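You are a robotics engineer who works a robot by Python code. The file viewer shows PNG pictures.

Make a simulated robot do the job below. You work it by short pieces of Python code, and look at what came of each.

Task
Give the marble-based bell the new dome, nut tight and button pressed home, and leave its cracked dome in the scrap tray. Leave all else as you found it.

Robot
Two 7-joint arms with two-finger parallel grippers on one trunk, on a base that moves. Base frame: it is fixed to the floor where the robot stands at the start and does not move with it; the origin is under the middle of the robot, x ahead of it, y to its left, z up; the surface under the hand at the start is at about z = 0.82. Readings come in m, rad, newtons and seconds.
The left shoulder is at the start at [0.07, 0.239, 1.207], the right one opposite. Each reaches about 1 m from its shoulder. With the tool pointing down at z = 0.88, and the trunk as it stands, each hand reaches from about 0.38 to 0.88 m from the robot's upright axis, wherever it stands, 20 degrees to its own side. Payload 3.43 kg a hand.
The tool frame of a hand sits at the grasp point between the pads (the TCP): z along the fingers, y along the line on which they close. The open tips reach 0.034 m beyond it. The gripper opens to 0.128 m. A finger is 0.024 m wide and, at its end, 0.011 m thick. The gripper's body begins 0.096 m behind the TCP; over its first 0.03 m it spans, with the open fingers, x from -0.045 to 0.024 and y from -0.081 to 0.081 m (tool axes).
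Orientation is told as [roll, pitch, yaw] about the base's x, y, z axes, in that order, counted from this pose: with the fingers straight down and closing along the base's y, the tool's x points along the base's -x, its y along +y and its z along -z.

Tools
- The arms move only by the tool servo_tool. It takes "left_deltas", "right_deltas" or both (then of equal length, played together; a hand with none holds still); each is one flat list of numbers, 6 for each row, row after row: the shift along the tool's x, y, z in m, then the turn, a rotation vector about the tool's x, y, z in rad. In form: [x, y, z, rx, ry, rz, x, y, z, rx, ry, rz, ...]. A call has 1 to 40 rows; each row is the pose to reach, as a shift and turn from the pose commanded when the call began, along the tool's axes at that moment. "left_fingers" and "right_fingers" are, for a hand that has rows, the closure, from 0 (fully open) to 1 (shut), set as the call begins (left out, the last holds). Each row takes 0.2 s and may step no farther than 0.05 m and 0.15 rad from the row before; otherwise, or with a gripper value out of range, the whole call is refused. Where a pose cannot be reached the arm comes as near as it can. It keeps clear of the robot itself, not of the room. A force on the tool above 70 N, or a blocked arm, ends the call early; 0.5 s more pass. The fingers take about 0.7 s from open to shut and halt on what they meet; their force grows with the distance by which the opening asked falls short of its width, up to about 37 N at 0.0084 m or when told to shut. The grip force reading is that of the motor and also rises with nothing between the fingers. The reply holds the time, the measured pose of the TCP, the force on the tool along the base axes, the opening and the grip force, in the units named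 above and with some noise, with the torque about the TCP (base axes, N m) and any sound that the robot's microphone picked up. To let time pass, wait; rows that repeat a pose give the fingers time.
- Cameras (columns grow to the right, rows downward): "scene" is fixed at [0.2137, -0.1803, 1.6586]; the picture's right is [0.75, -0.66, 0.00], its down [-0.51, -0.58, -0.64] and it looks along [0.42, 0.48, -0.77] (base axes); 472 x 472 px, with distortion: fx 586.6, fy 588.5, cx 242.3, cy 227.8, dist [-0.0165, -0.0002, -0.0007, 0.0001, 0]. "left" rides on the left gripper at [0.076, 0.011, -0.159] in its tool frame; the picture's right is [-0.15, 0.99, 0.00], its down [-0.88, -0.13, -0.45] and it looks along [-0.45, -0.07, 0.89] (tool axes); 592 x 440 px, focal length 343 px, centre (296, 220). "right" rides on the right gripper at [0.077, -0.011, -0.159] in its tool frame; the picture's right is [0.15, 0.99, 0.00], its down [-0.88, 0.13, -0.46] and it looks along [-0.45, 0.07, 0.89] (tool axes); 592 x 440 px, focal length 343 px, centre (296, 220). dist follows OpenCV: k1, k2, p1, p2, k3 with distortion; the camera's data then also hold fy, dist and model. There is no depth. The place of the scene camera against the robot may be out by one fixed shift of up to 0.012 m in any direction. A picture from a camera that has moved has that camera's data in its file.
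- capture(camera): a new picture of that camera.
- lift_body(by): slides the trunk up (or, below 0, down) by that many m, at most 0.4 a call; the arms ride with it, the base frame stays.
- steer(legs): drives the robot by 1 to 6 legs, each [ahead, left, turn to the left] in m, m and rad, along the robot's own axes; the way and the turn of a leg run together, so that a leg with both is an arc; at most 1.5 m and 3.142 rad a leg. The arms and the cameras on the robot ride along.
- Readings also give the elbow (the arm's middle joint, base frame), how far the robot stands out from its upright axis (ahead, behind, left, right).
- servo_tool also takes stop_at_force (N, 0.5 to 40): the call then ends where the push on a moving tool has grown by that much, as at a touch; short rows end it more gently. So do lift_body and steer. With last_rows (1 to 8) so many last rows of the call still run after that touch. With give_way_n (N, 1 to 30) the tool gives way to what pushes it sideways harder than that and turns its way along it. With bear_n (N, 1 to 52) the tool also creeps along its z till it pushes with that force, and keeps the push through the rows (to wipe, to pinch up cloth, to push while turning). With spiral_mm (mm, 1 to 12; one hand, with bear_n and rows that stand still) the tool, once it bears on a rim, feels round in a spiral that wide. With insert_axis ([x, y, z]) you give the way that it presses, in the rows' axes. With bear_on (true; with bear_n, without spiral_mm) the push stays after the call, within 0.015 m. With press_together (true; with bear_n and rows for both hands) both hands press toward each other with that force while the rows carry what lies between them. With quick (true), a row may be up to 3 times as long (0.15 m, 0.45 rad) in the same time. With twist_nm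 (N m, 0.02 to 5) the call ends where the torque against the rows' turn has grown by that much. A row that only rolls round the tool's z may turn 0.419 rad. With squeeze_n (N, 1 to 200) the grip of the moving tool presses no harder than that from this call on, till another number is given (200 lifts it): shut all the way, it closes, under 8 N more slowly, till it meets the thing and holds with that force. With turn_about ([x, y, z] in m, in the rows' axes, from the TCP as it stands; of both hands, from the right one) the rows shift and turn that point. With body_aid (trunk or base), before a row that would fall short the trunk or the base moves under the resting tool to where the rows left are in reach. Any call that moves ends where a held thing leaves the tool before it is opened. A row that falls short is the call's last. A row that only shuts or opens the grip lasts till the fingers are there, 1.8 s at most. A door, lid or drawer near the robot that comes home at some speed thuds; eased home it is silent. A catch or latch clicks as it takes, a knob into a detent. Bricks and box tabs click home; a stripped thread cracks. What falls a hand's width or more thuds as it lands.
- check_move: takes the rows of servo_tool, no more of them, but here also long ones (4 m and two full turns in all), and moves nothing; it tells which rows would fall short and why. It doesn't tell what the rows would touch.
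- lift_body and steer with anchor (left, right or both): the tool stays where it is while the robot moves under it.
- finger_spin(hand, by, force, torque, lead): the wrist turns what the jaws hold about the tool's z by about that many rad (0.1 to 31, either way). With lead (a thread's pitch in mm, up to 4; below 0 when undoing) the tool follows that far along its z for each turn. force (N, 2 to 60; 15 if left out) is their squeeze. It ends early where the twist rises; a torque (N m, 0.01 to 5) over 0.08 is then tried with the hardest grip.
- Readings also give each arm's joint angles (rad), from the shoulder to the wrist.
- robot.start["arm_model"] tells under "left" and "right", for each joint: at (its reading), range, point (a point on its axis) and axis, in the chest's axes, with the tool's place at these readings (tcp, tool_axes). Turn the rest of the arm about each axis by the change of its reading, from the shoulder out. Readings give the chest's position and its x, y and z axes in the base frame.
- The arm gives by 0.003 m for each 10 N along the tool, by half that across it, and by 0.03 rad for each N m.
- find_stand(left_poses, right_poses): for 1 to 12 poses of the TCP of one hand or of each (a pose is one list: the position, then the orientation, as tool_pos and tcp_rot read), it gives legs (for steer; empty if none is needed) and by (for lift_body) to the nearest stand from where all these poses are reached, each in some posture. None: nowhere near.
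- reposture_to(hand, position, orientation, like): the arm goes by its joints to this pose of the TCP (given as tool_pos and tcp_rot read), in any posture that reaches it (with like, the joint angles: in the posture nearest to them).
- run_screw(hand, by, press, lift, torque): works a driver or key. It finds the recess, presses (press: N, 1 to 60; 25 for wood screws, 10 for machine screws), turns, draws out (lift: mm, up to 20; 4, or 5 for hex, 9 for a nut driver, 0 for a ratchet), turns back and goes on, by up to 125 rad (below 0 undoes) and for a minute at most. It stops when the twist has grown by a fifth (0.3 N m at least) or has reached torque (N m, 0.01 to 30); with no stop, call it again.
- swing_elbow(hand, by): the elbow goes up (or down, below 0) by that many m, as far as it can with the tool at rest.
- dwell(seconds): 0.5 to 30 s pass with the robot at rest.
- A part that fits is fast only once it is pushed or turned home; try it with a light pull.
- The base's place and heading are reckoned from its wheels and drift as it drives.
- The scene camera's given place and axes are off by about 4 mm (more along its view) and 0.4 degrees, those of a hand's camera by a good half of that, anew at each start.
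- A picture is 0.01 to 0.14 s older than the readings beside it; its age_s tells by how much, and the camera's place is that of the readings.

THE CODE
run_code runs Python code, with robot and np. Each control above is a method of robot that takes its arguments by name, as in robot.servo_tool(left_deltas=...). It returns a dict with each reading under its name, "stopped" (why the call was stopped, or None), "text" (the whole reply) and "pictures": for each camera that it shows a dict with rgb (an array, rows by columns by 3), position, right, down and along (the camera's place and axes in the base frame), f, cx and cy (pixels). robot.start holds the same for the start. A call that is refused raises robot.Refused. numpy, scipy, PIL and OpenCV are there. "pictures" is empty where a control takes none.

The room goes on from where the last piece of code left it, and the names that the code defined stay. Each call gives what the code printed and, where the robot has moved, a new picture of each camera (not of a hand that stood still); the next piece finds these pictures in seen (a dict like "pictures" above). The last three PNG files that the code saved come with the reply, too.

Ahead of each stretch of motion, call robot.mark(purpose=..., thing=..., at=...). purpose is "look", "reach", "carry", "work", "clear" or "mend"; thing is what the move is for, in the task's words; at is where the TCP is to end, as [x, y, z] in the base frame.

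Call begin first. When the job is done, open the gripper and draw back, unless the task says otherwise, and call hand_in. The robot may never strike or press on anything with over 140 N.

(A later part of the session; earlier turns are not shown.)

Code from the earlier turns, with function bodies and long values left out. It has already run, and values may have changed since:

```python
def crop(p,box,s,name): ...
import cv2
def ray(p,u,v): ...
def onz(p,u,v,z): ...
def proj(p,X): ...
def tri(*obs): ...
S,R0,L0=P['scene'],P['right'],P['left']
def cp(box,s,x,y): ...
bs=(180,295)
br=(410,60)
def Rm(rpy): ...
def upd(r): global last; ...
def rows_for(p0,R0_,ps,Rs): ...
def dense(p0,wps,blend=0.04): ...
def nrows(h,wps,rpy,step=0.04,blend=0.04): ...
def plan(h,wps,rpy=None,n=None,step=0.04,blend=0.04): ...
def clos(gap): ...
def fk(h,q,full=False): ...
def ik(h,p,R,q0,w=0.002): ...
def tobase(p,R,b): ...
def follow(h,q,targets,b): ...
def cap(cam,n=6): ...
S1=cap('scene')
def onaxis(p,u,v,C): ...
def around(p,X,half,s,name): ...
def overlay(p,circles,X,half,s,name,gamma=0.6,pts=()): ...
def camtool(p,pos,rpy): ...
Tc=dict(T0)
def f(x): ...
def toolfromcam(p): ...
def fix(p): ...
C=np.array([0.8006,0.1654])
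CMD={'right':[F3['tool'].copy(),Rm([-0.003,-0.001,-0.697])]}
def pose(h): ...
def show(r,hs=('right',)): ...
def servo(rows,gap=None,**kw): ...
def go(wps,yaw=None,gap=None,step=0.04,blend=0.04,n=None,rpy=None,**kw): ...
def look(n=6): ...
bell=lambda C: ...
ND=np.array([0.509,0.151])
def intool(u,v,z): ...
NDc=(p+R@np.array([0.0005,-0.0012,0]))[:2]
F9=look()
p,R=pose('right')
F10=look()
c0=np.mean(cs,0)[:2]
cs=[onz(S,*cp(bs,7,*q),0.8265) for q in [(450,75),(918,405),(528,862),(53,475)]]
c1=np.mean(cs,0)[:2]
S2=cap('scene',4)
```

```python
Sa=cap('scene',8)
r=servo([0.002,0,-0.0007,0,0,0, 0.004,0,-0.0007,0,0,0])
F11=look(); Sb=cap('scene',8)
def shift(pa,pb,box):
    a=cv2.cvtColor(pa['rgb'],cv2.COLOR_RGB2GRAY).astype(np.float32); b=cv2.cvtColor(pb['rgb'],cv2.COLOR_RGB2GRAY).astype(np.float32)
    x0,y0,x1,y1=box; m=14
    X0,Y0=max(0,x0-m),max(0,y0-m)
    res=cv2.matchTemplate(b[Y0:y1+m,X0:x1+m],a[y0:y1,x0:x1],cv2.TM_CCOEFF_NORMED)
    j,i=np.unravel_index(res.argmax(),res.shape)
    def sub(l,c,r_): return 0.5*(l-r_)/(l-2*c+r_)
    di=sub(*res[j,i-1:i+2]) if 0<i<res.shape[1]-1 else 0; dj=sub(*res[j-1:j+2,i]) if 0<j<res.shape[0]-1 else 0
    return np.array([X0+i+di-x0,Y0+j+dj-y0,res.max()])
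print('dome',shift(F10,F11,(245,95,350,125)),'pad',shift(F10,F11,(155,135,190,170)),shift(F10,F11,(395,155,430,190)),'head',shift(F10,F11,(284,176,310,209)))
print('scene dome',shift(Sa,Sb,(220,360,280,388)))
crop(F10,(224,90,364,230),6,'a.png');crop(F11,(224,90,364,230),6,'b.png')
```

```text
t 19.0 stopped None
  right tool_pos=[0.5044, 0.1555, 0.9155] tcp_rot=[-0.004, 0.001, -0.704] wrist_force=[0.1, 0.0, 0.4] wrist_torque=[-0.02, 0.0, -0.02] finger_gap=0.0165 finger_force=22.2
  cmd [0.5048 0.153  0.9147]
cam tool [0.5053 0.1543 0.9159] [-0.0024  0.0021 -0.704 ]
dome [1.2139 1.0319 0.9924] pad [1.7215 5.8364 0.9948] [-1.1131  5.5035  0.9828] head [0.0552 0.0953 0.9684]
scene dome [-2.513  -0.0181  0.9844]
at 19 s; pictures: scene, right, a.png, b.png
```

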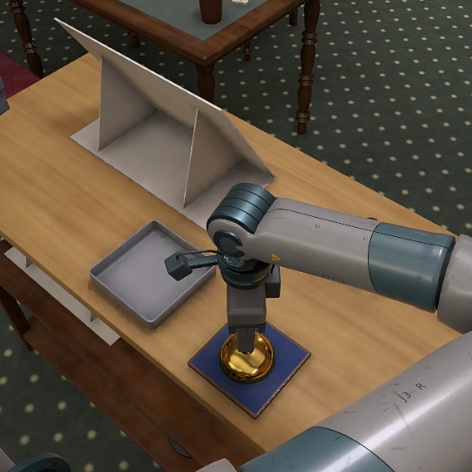

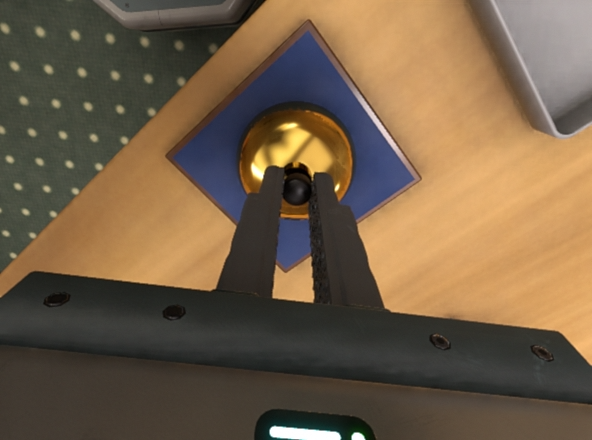

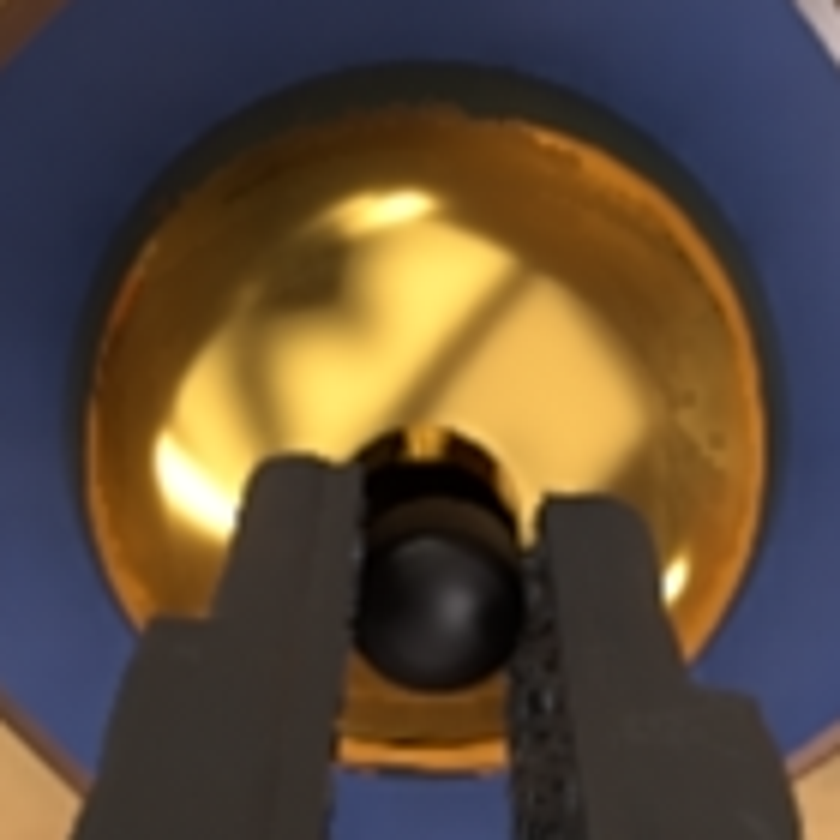

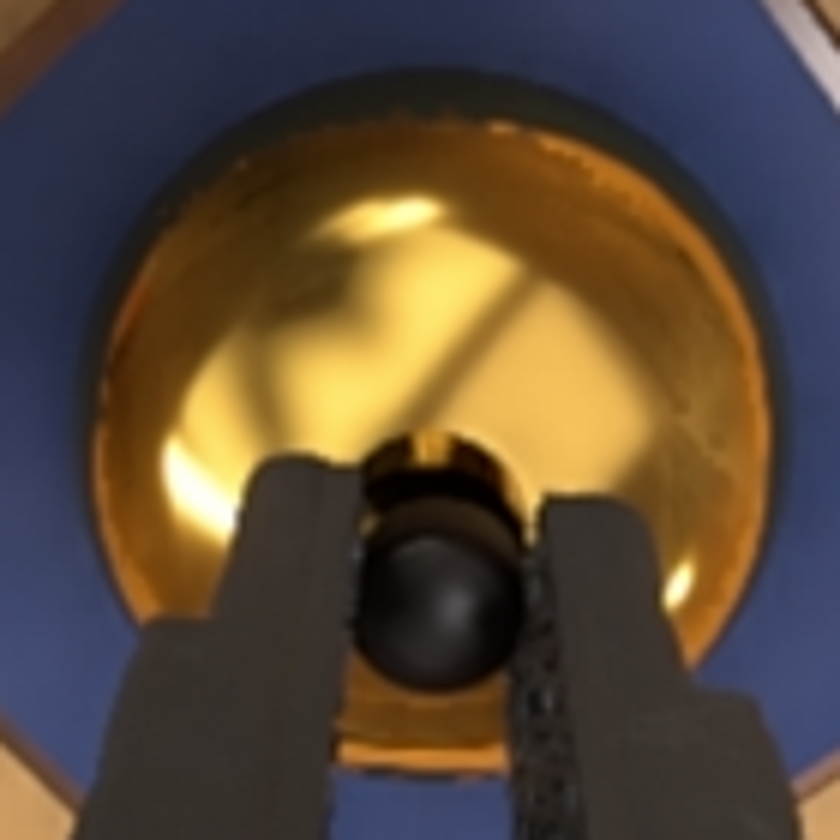

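```python
robot.mark(purpose="clear",thing="the bell's button",at=[0.505,0.153,0.94])
r=servo([0,0,0.0007,0,0,0],gap=0.042)
F12=look(); BTN1=pose('right')[0]
crop(F12,(224,110,364,250),6,'a.png')
print('head',shift(F11,F12,(286,180,308,205)))
```

```text
t 19.7 stopped None
  right tool_pos=[0.5053, 0.1563, 0.915] tcp_rot=[-0.006, 0.001, -0.704] wrist_force=[-0.5, -0.3, 0.5] wrist_torque=[-0.02, 0.02, 0.01] finger_gap=0.0424 finger_force=0.1
  cmd [0.5048 0.153  0.914 ]
cam tool [0.5067 0.1553 0.9148] [-0.0039  0.0026 -0.7033]
head [-0.4785  1.0309  0.8725]
at 20 s; pictures: scene, right, a.png
```

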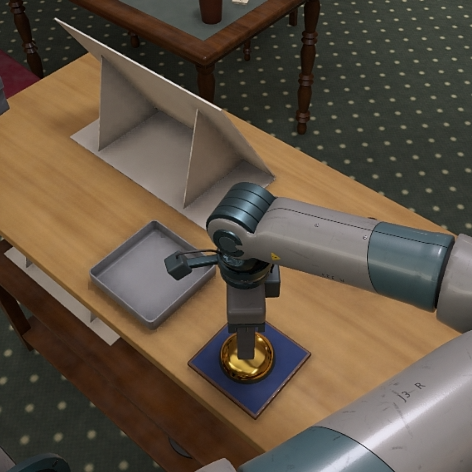

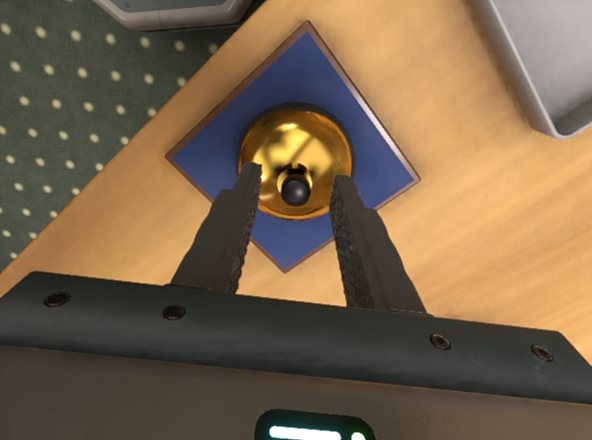

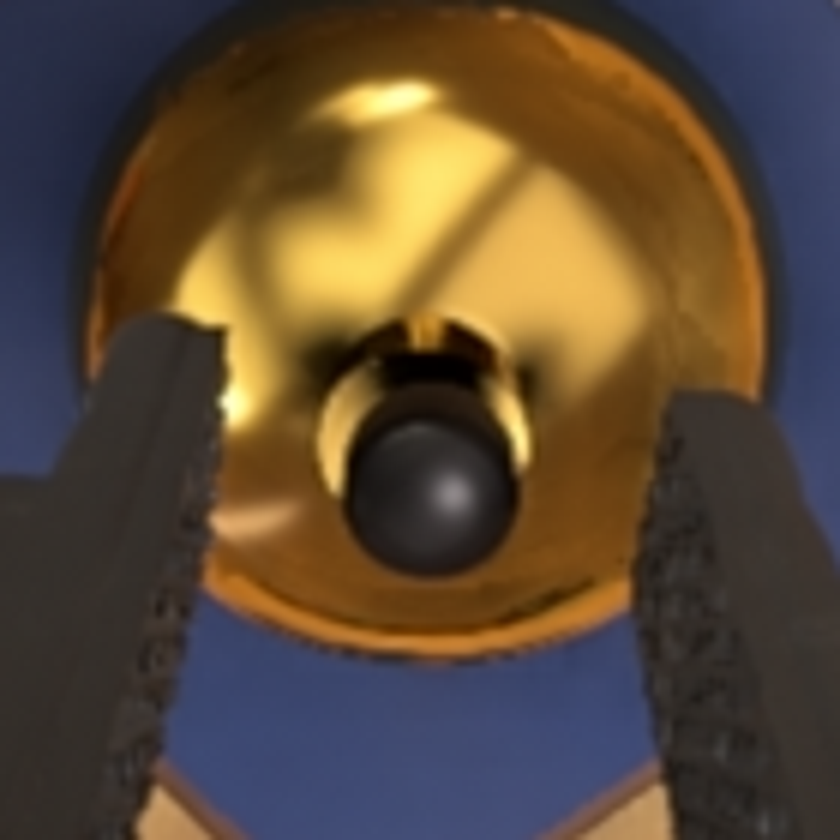

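```python
robot.mark(purpose="reach",thing="the bell's nut",at=[0.8,0.166,0.933])
C2=C+ (pose('right')[1]@np.array([0.001,0,0]))[:2]; print(C2)
r=go([[*BTN1[:2],0.965],[*C2,0.975],[*C2,0.95]],blend=0.03)
F13=look()
b13=overlay(F13,bell(C)[:2],[*C,0.909],40,12,'a.png',gamma=0.8)
```

```text
[0.7998 0.166 ]
t 22.8 stopped None
  right tool_pos=[0.7983, 0.1652, 0.9509] tcp_rot=[-0.006, 0.002, -0.704] wrist_force=[0.7, -0.5, -0.3] wrist_torque=[-0.04, 0.02, -0.01] finger_gap=0.0424 finger_force=0.1
  cmd [0.7998 0.166  0.95  ]
cam tool [0.7996 0.1672 0.9514] [-0.0064  0.0036 -0.7035]
a.png (254, 145, 334, 225) 12
at 23 s; pictures: scene, right, a.png
```

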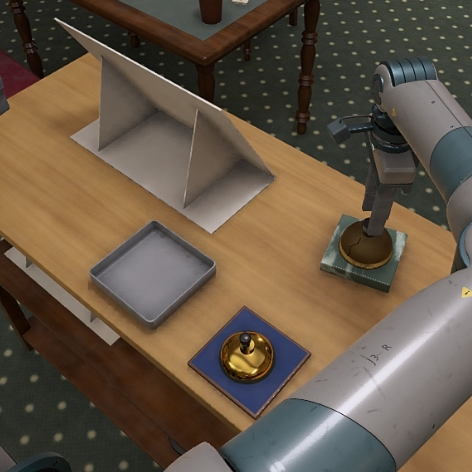

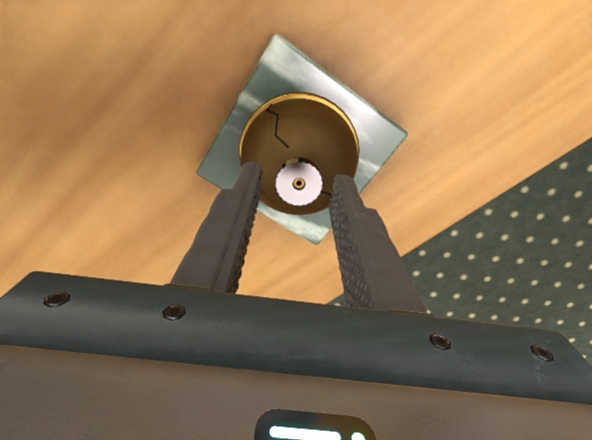

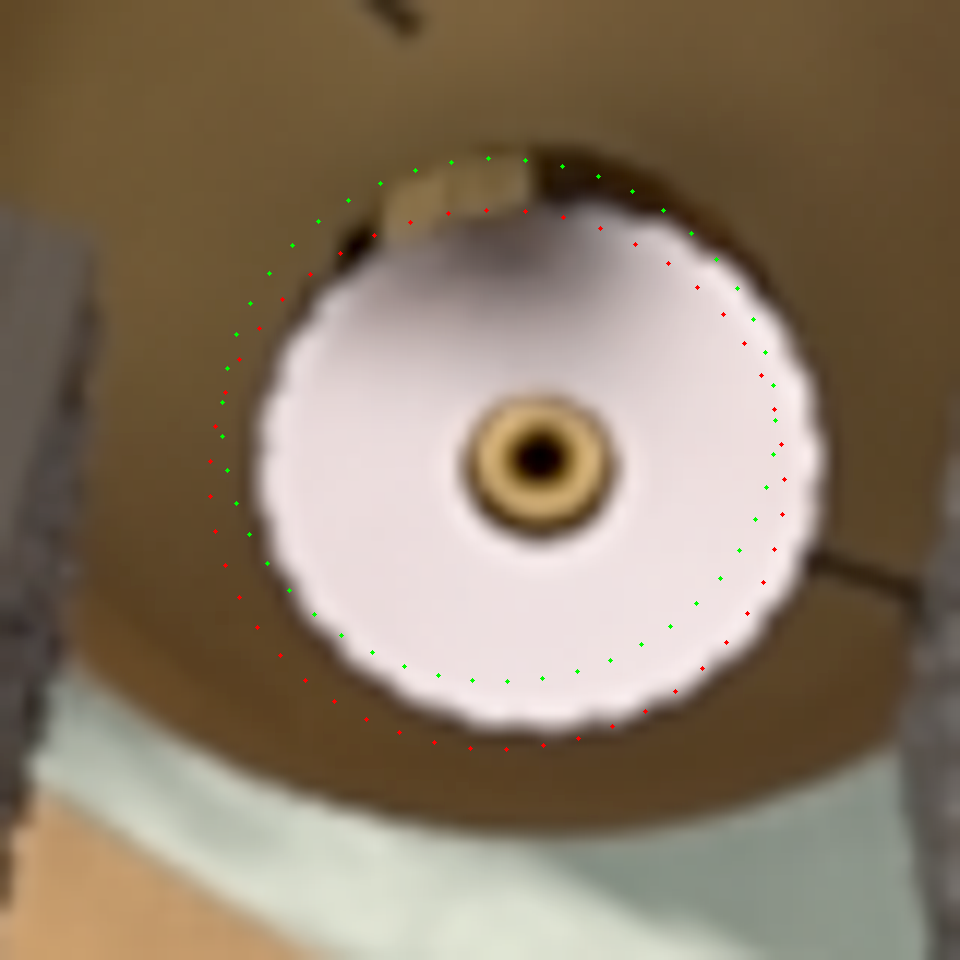

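```python
for z in (0.040,0.0415,0.043): print(intool(*cp(b13,12,540,470),z), np.linalg.norm(intool(*cp(b13,12,255,470),z)-intool(*cp(b13,12,824,470),z)))
# marble outline fit in the tool frame
from scipy.ndimage import map_coordinates
def edgefit(p,a,b,t0=0.08,t1=0.92,w=5):
    im=p['rgb'].astype(float); g=(im[...,0]-im[...,2])/(im[...,0]+im[...,2]+20)
    a,b=np.array(a,float),np.array(b,float); d=(b-a)/np.linalg.norm(b-a); nrm=np.array([-d[1],d[0]]); out=[]
    s=np.linspace(-w,w,8*w+1)
    for t in np.linspace(t0,t1,25):
        c=a+(b-a)*t; P_=c+s[:,None]*nrm; v=map_coordinates(g,[P_[:,1],P_[:,0]],order=3); dv=np.abs(np.gradient(v)); out.append(c+s[dv.argmax()]*nrm)
    return np.array(out)
q=[(276,34),(409,134),(318,244),(197,173)]
for z in (0.11,):
    cs=[intool(*x,z) for x in q]; print(np.mean(cs,0),[np.linalg.norm(cs[i]-cs[i-1]) for i in range(4)])
print('bell moved?',shift(S1,cap('scene',4),(318,255,395,295)))
```

```text
[0.0002 0.0015 0.04  ] 0.02932351340200558
[-0.0004  0.0016  0.0415] 0.029544465849867738
[-0.001   0.0016  0.043 ] 0.029765418297729888
[-0.001   0.0034  0.11  ] [np.float64(0.1213145031233304), np.float64(0.12299980246629283), np.float64(0.12107910601393797), np.float64(0.12234012777799748)]
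bell moved? [-0.1166  0.1162  0.9373]
at 23 s; pictures: none, as the robot has not moved
```

```python
CMD['right'][1]=Rm([-0.005,0.002,-0.704]); YAW=-0.704
p,R=pose('right'); C2=(p+R@np.array([-0.0004,0.0015,0]))[:2]; print(C2)
r=go([[*C2,0.933]],yaw=YAW,step=0.008)
F14=look()
def tcirc(z,rad,x=0,y=0): return ([x,y,z],rad)
def tov(F,circles,z,half,s,name,gamma=0.8):
    T=dict(Tc);T['rgb']=F['rgb']; return overlay(T,circles,[0,0,z],half,s,name,gamma)
b14=tov(F14,[tcirc(0.0245,0.0148),tcirc(0.034,0.0148)],0.0245,40,12,'a.png')
```

```text
[0.8011 0.1669]
t 23.9 stopped None
  right tool_pos=[0.8014, 0.1689, 0.9322] tcp_rot=[0.001, 0.0, -0.703] wrist_force=[1.1, 0.6, 0.3] wrist_torque=[-0.04, -0.01, 0.0] finger_gap=0.0424 finger_force=0.1
  cmd [0.8011 0.1669 0.933 ]
cam tool [0.8018 0.1676 0.9325] [ 0.0025  0.003  -0.7047]
a.png (256, 153, 336, 233) 12
at 24 s; pictures: scene, right, a.png
```

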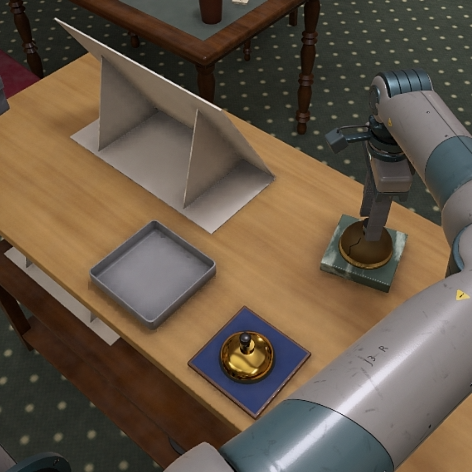

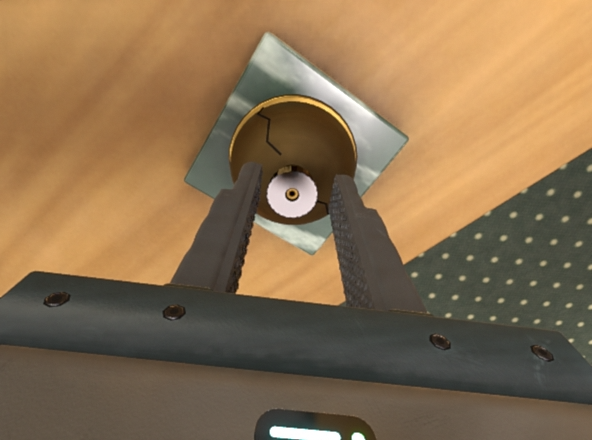

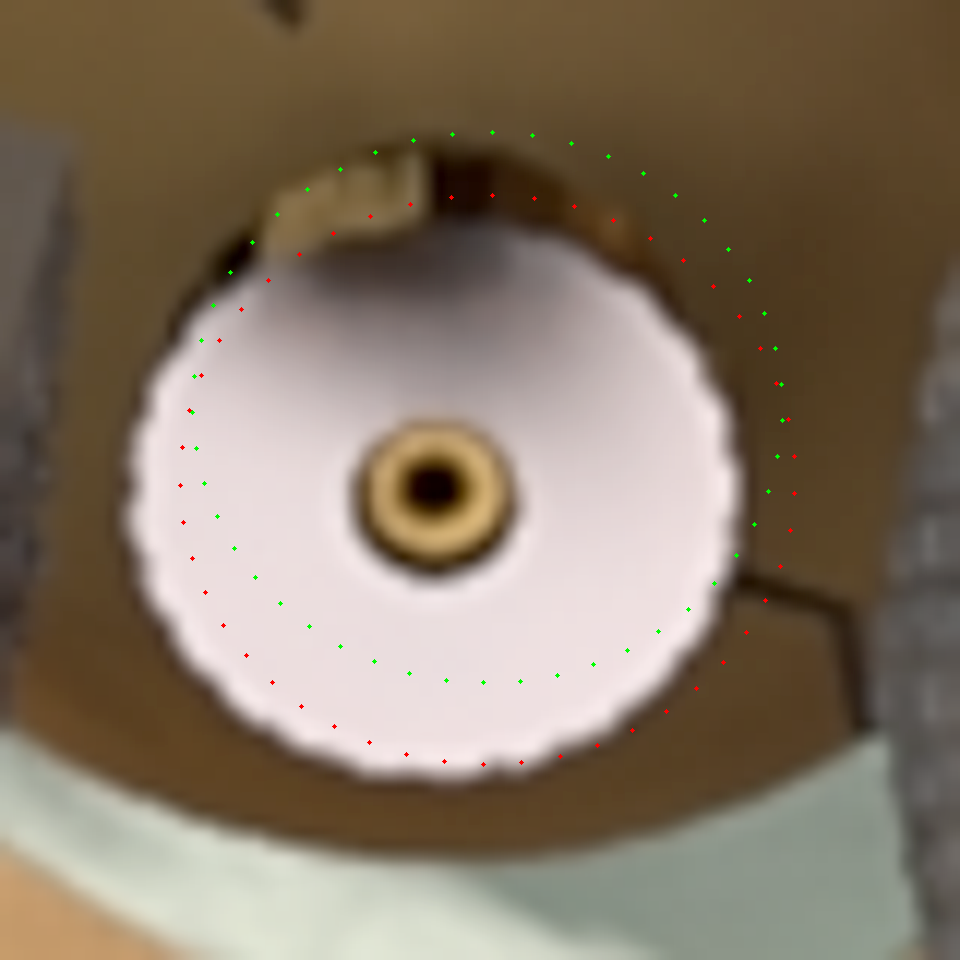

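```python
C2=np.array([0.8008,0.1655])
r=go([[*C2,0.933]],n=2,gap=0,squeeze_n=25)
F15=look()
b15=tov(F15,[tcirc(0.0245,0.0148),tcirc(0.034,0.0148)],0.0245,40,12,'a.png')
```

```text
t 25.1 stopped None
  right tool_pos=[0.8001, 0.166, 0.9339] tcp_rot=[-0.001, 0.0, -0.703] wrist_force=[-0.5, -1.2, -0.4] wrist_torque=[-0.01, 0.0, -0.02] finger_gap=0.0277 finger_force=21.8
  cmd [0.8008 0.1655 0.933 ]
cam tool [0.8019 0.1673 0.9326] [-0.0012  0.0017 -0.7046]
a.png (256, 153, 336, 233) 12
at 25 s; pictures: scene, right, a.png
```

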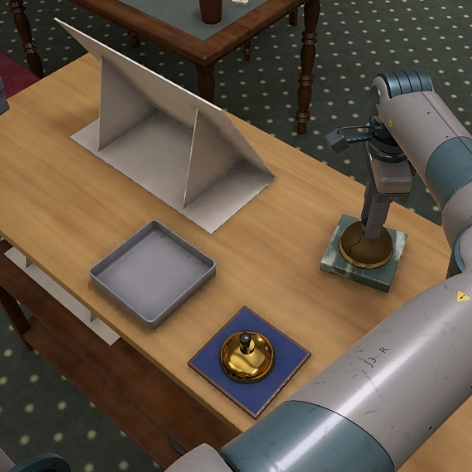

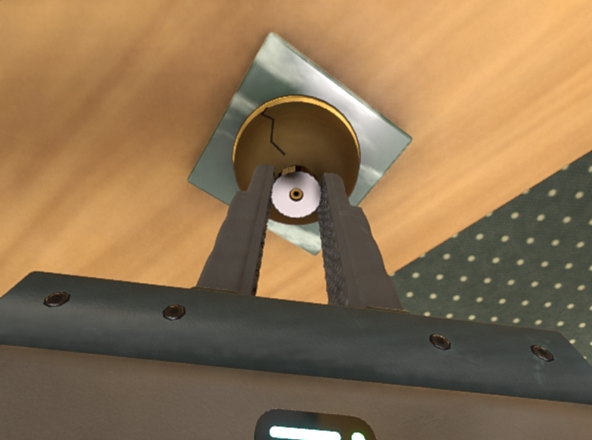

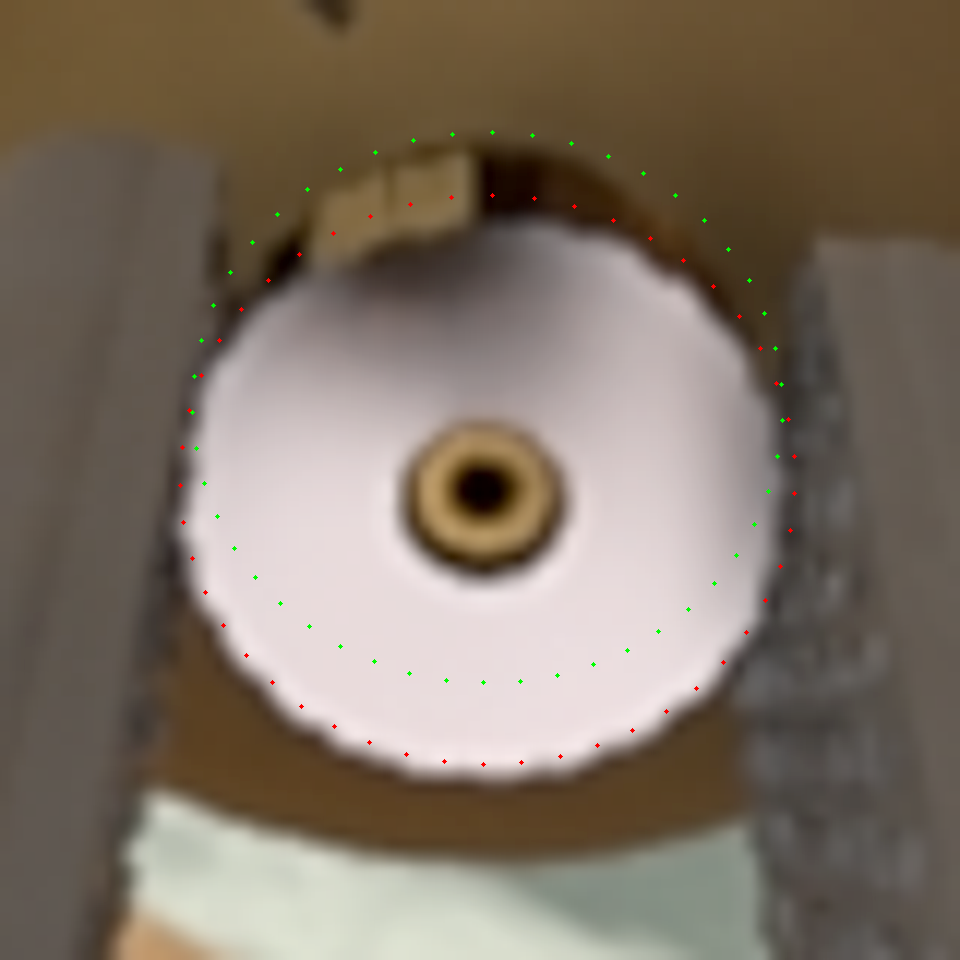

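```python
robot.mark(purpose="work",thing="the bell's nut",at=[0.8008,0.1655,0.943])
r=servo(np.concatenate([[0,0,0,0,0,-a] for a in (0.06,0.15,0.25)]),twist_nm=0.6)
F16=look(); Sb=cap('scene',4)
print('bell moved?',shift(S1,Sb,(318,255,345,280)),shift(S1,Sb,(375,272,398,296)))
crop(Sb,(310,190,420,300),8,'c.png')
b15=tov(F16,[tcirc(0.0245,0.0148),tcirc(0.034,0.0148)],0.0245,40,12,'a.png')
```

```text
t 26.2 stopped None
  right tool_pos=[0.7999, 0.1659, 0.9339] tcp_rot=[-0.001, 0.002, -0.456] wrist_force=[-4.0, -1.8, 0.2] wrist_torque=[-0.06, 0.19, -0.05] finger_gap=0.0277 finger_force=22.1
  cmd [0.8008 0.1655 0.933 ]
cam tool [0.8016 0.1668 0.9331] [ 0.0013  0.     -0.4523]
bell moved? [-0.0855 -0.0221  0.9777] [-0.0349  0.005   0.9353]
a.png (256, 153, 336, 233) 12
at 26 s; pictures: scene, right, c.png, a.png
```

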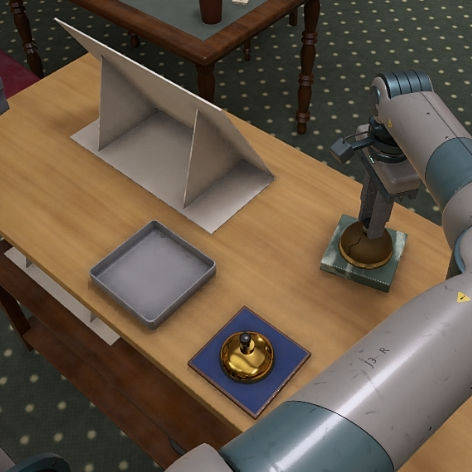

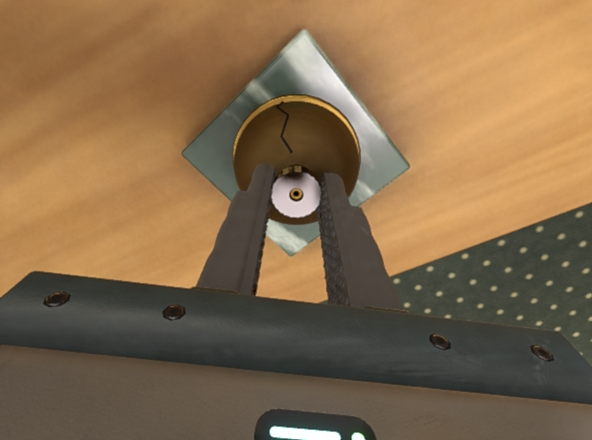

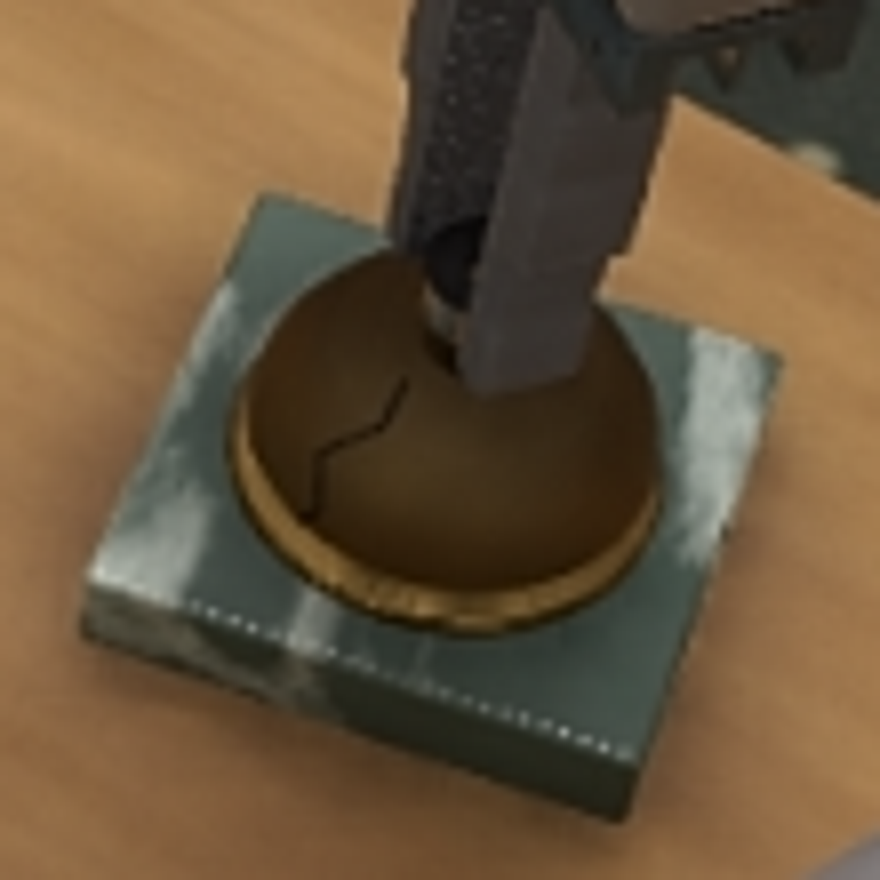

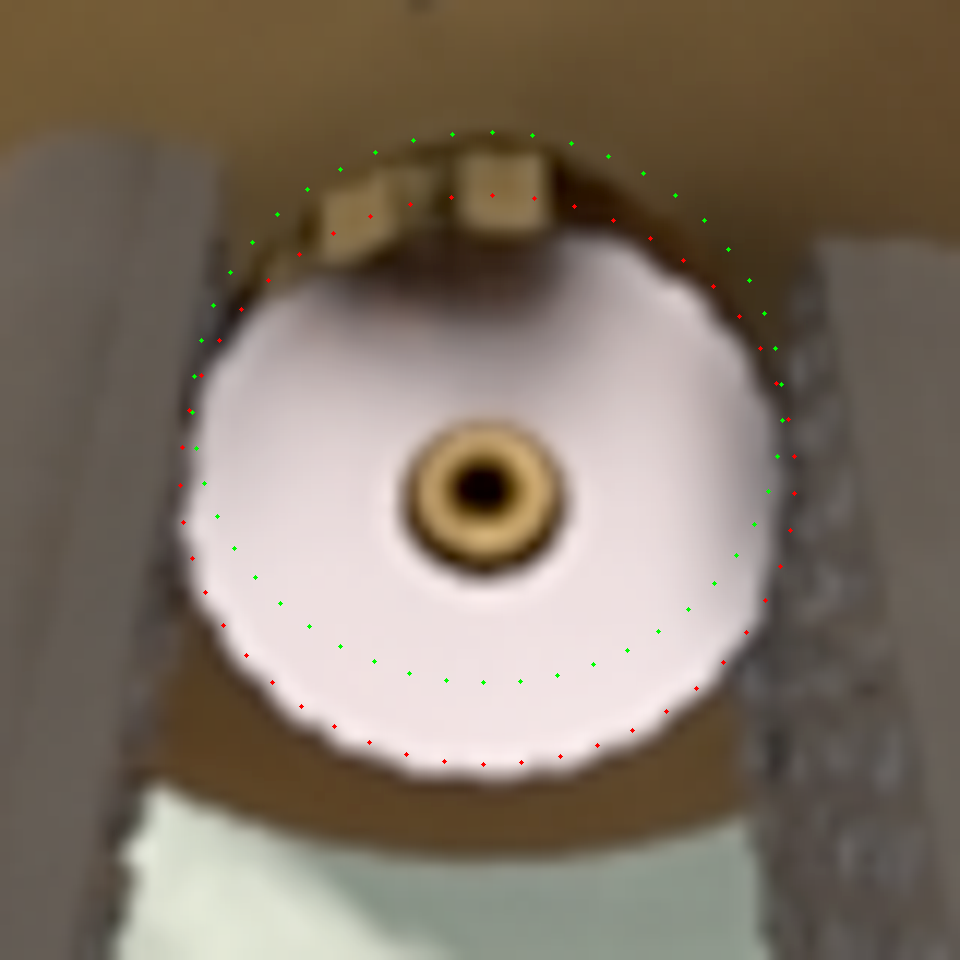

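```python
r=upd(robot.finger_spin(hand='right',by=-19,force=15,lead=-1.5)); show(r); print(r['text'])
F17=look(); Sb=cap('scene',4)
print('bell moved?',shift(S1,Sb,(318,255,345,280)),shift(S1,Sb,(375,272,398,296)))
crop(Sb,(310,190,420,300),8,'c.png')
b15=tov(F17,[tcirc(0.0245,0.0148),tcirc(0.034,0.0148)],0.0245,40,12,'a.png')
```

```text
t 77.1 stopped None
  right tool_pos=[0.8001, 0.1656, 0.9394] tcp_rot=[0.003, 0.016, -0.307] wrist_force=[-0.3, -0.3, -0.2] wrist_torque=[0.02, -0.01, -0.01] finger_gap=0.0437 finger_force=0.0
   left_mean force [-0.03, -0.11, -0.02]
   right_mean force [0.64, 0.55, -2.24]
   fingers rolled -19.007
   strokes 7
t: 77.1
left_tool_pos: [0.4112, 0.7457, 1.0783]
left_tcp_rot: [-0.002, 0.001, 0.297]
left_wrist_force: [-0.3, 0.0, 0.5]
left_mean force: [-0.03, -0.11, -0.02]
left_wrist_torque: [0.0, 0.01, 0.04]
left_finger_gap: 0.1278
left_finger_force: 0.0
left_joint angles: [-0.571, 2.182, 0.403, 1.785, 2.033, -1.237, 0.431]
left_elbow: [0.0849, 0.7576, 1.4145]
right_tool_pos: [0.8001, 0.1656, 0.9394]
right_tcp_rot: [0.003, 0.016, -0.307]
right_wrist_force: [-0.3, -0.3, -0.2]
right_mean force: [0.64, 0.55, -2.24]
right_wrist_torque: [0.02, -0.01, -0.01]
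right_finger_gap: 0.0437
right_finger_force: 0.0
right_joint angles: [1.489, 0.44, -1.506, 1.159, -1.637, 1.566, -1.82]
right_elbow: [0.591, -0.104, 1.182]
trunk travel left (down, up): [-0.694, 0.246]
robot x, y, heading: [0.0316, 0.1294, 0.296]
stands out: [0.806, 0.299, 0.67, 0.468]
chest position: [0.0333, 0.134, 1.2126]
chest axes: [[0.9566, 0.2915, -0.0043], [-0.2915, 0.9566, -0.0011], [0.0038, 0.0023, 1.0]]
fingers rolled: -19.007
strokes: 7
cam tool [0.8012 0.1652 0.9391] [ 0.0021  0.0165 -0.3058]
bell moved? [-0.0807 -0.0229  0.9799] [-0.0417  0.0175  0.9297]
a.png (256, 153, 336, 233) 12
at 77 s; pictures: scene, right, c.png, a.png
```

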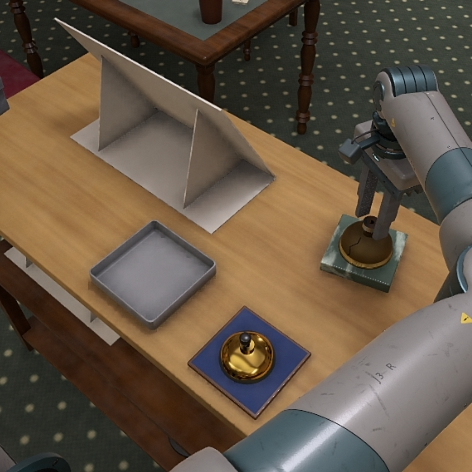

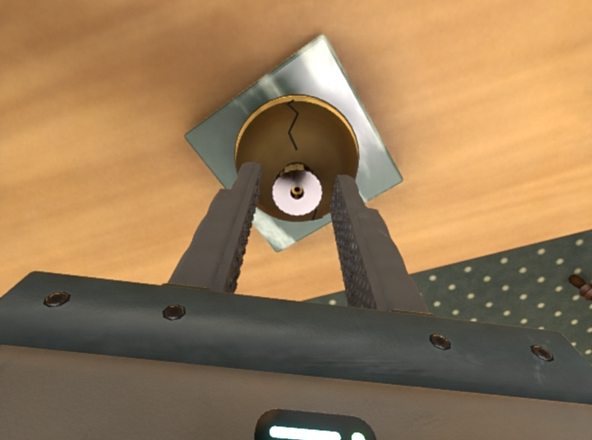

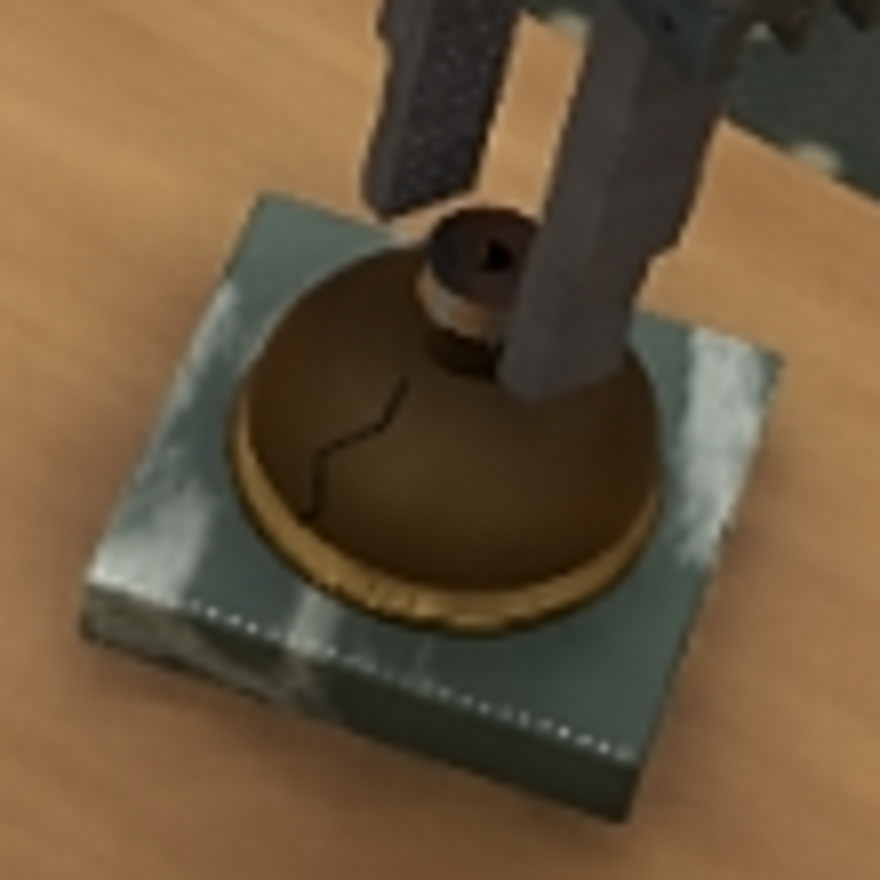

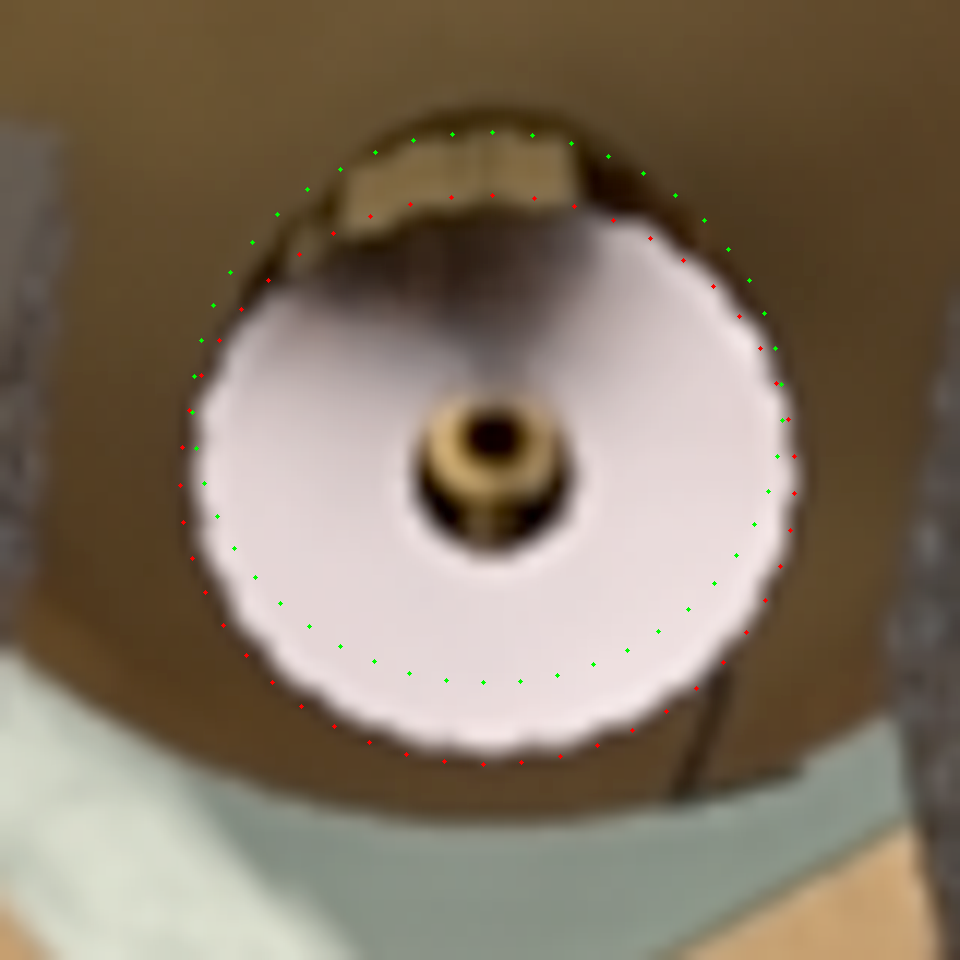

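```python
r=upd(robot.finger_spin(hand='right',by=-31,force=15,lead=-1.15)); show(r); print(r['text'][-400:])
F18=look(); Sb=cap('scene',4)
print('bell moved?',shift(S1,Sb,(318,255,345,280)),shift(S1,Sb,(375,272,398,296)))
crop(Sb,(310,190,420,300),8,'c.png')
b15=tov(F18,[tcirc(0.0245,0.0148),tcirc(0.034,0.0148)],0.0245,40,12,'a.png')
```

```text
t 98.6 stopped it has come off its thread and is still held
  right tool_pos=[0.8006, 0.1655, 0.9452] tcp_rot=[0.004, 0.012, 0.388] wrist_force=[0.5, -0.8, -0.3] wrist_torque=[-0.01, 0.02, 0.0] finger_gap=0.0272 finger_force=12.5
   fingers rolled -6.981
   strokes 3
.576, -2.513]
right_elbow: [0.593, -0.1022, 1.1871]
trunk travel left (down, up): [-0.694, 0.246]
robot x, y, heading: [0.0317, 0.1294, 0.296]
stands out: [0.806, 0.299, 0.67, 0.466]
chest position: [0.0334, 0.134, 1.2125]
chest axes: [[0.9565, 0.2916, -0.0044], [-0.2916, 0.9565, -0.001], [0.0039, 0.0022, 1.0]]
fingers rolled: -6.981
strokes: 3
stopped: it has come off its thread and is still held
cam tool [0.802  0.1654 0.945 ] [0.0033 0.0114 0.3885]
bell moved? [-0.1227  0.028   0.9609] [-0.032   0.0341  0.9214]
a.png (256, 153, 336, 233) 12
at 99 s; pictures: scene, right, c.png, a.png
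```

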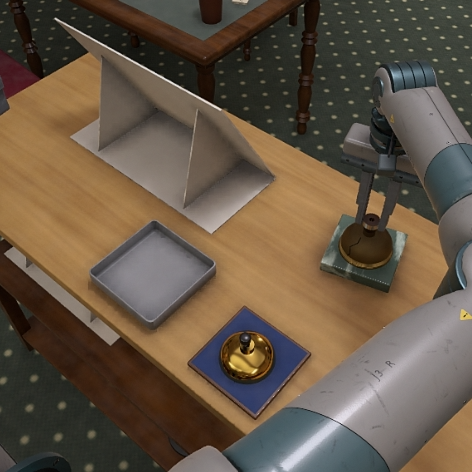

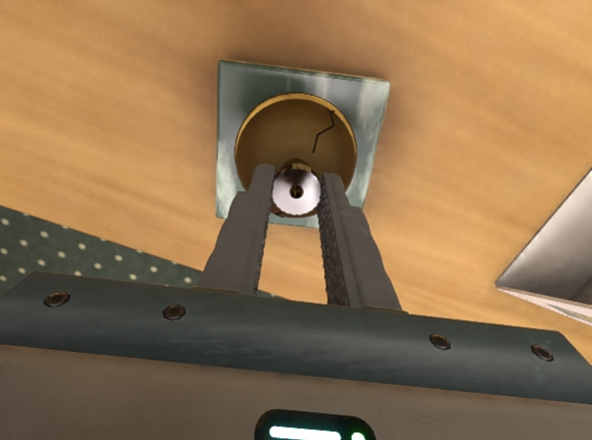

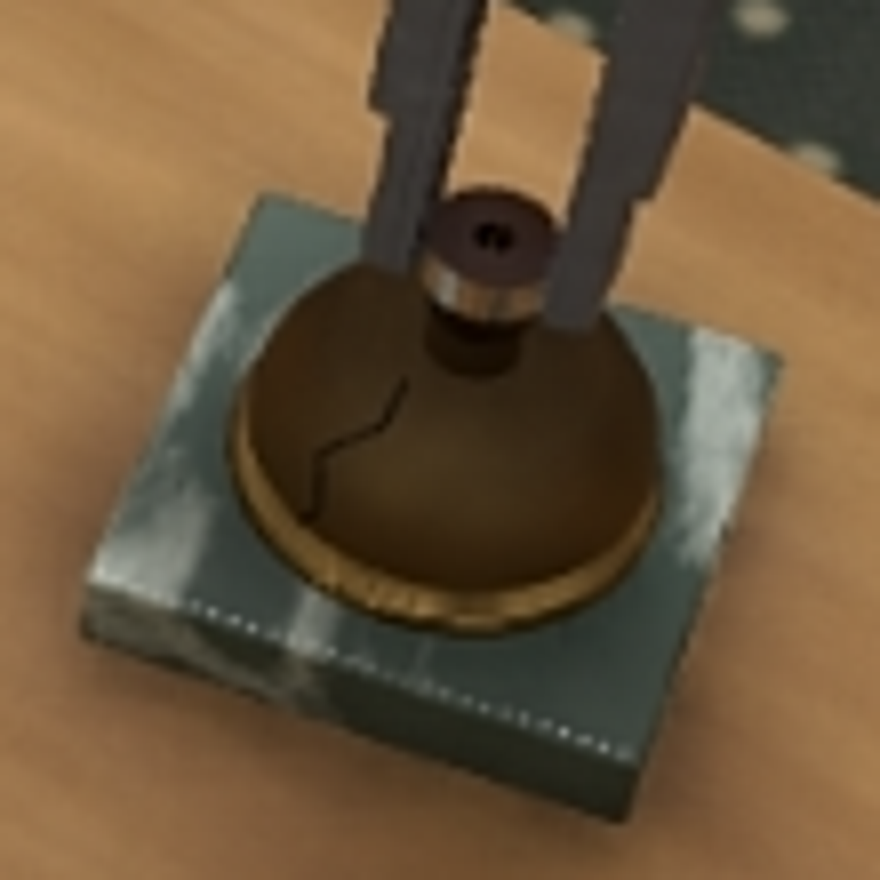

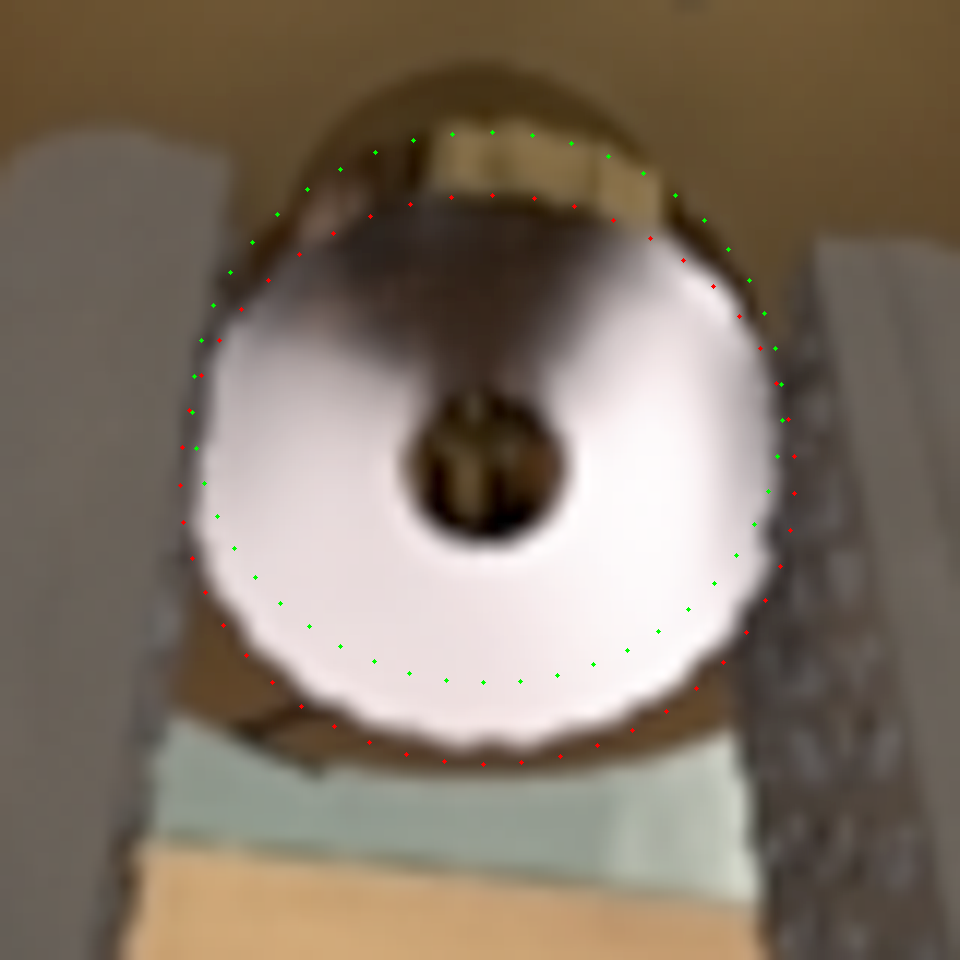

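```python
YAW=0.388
CMD['right']=[np.array([0.8008,0.1655,0.9447]),Rm([0.0035,0.0115,YAW])]
PN=np.array([0.68,0.105])
robot.mark(purpose="carry",thing="the bell's nut",at=[0.68,0.105,0.856])
r=go([[*C2,0.965],[*PN,0.955],[*PN,0.866]],blend=0.045)
r=go([[*PN,0.852]],n=6,stop_at_force=3)
F19=look()
b15=tov(F19,[tcirc(0.0245,0.0148),tcirc(0.034,0.0148)],0.0245,40,12,'a.png')
```

```text
t 101.5 stopped None
  right tool_pos=[0.6809, 0.1078, 0.8661] tcp_rot=[0.004, 0.013, 0.388] wrist_force=[0.8, 0.2, -1.2] wrist_torque=[-0.02, 0.0, -0.02] finger_gap=0.027 finger_force=21.8
  cmd [0.68  0.105 0.866]
t 103.1 stopped stopped in row 6 (right hand): the force on the tool changed by as much as was asked; the commanded pose now lies on the row's line, as far along as the tool got
  right tool_pos=[0.6796, 0.1058, 0.8581] tcp_rot=[0.003, 0.013, 0.39] wrist_force=[0.0, -0.7, -1.0] wrist_torque=[-0.05, -0.02, -0.01] finger_gap=0.027 finger_force=20.9
   stopped in row 6 (right hand) the force on the tool changed by as much as was asked; the commanded pose now lies on the row's line, as far along as the tool got
  (cmd z resynced)
  cmd [0.68   0.105  0.8581]
cam tool [0.6824 0.1071 0.8571] [0.0031 0.0117 0.3873]
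a.png (256, 153, 336, 233) 12
at 103 s; pictures: scene, right, a.png
```

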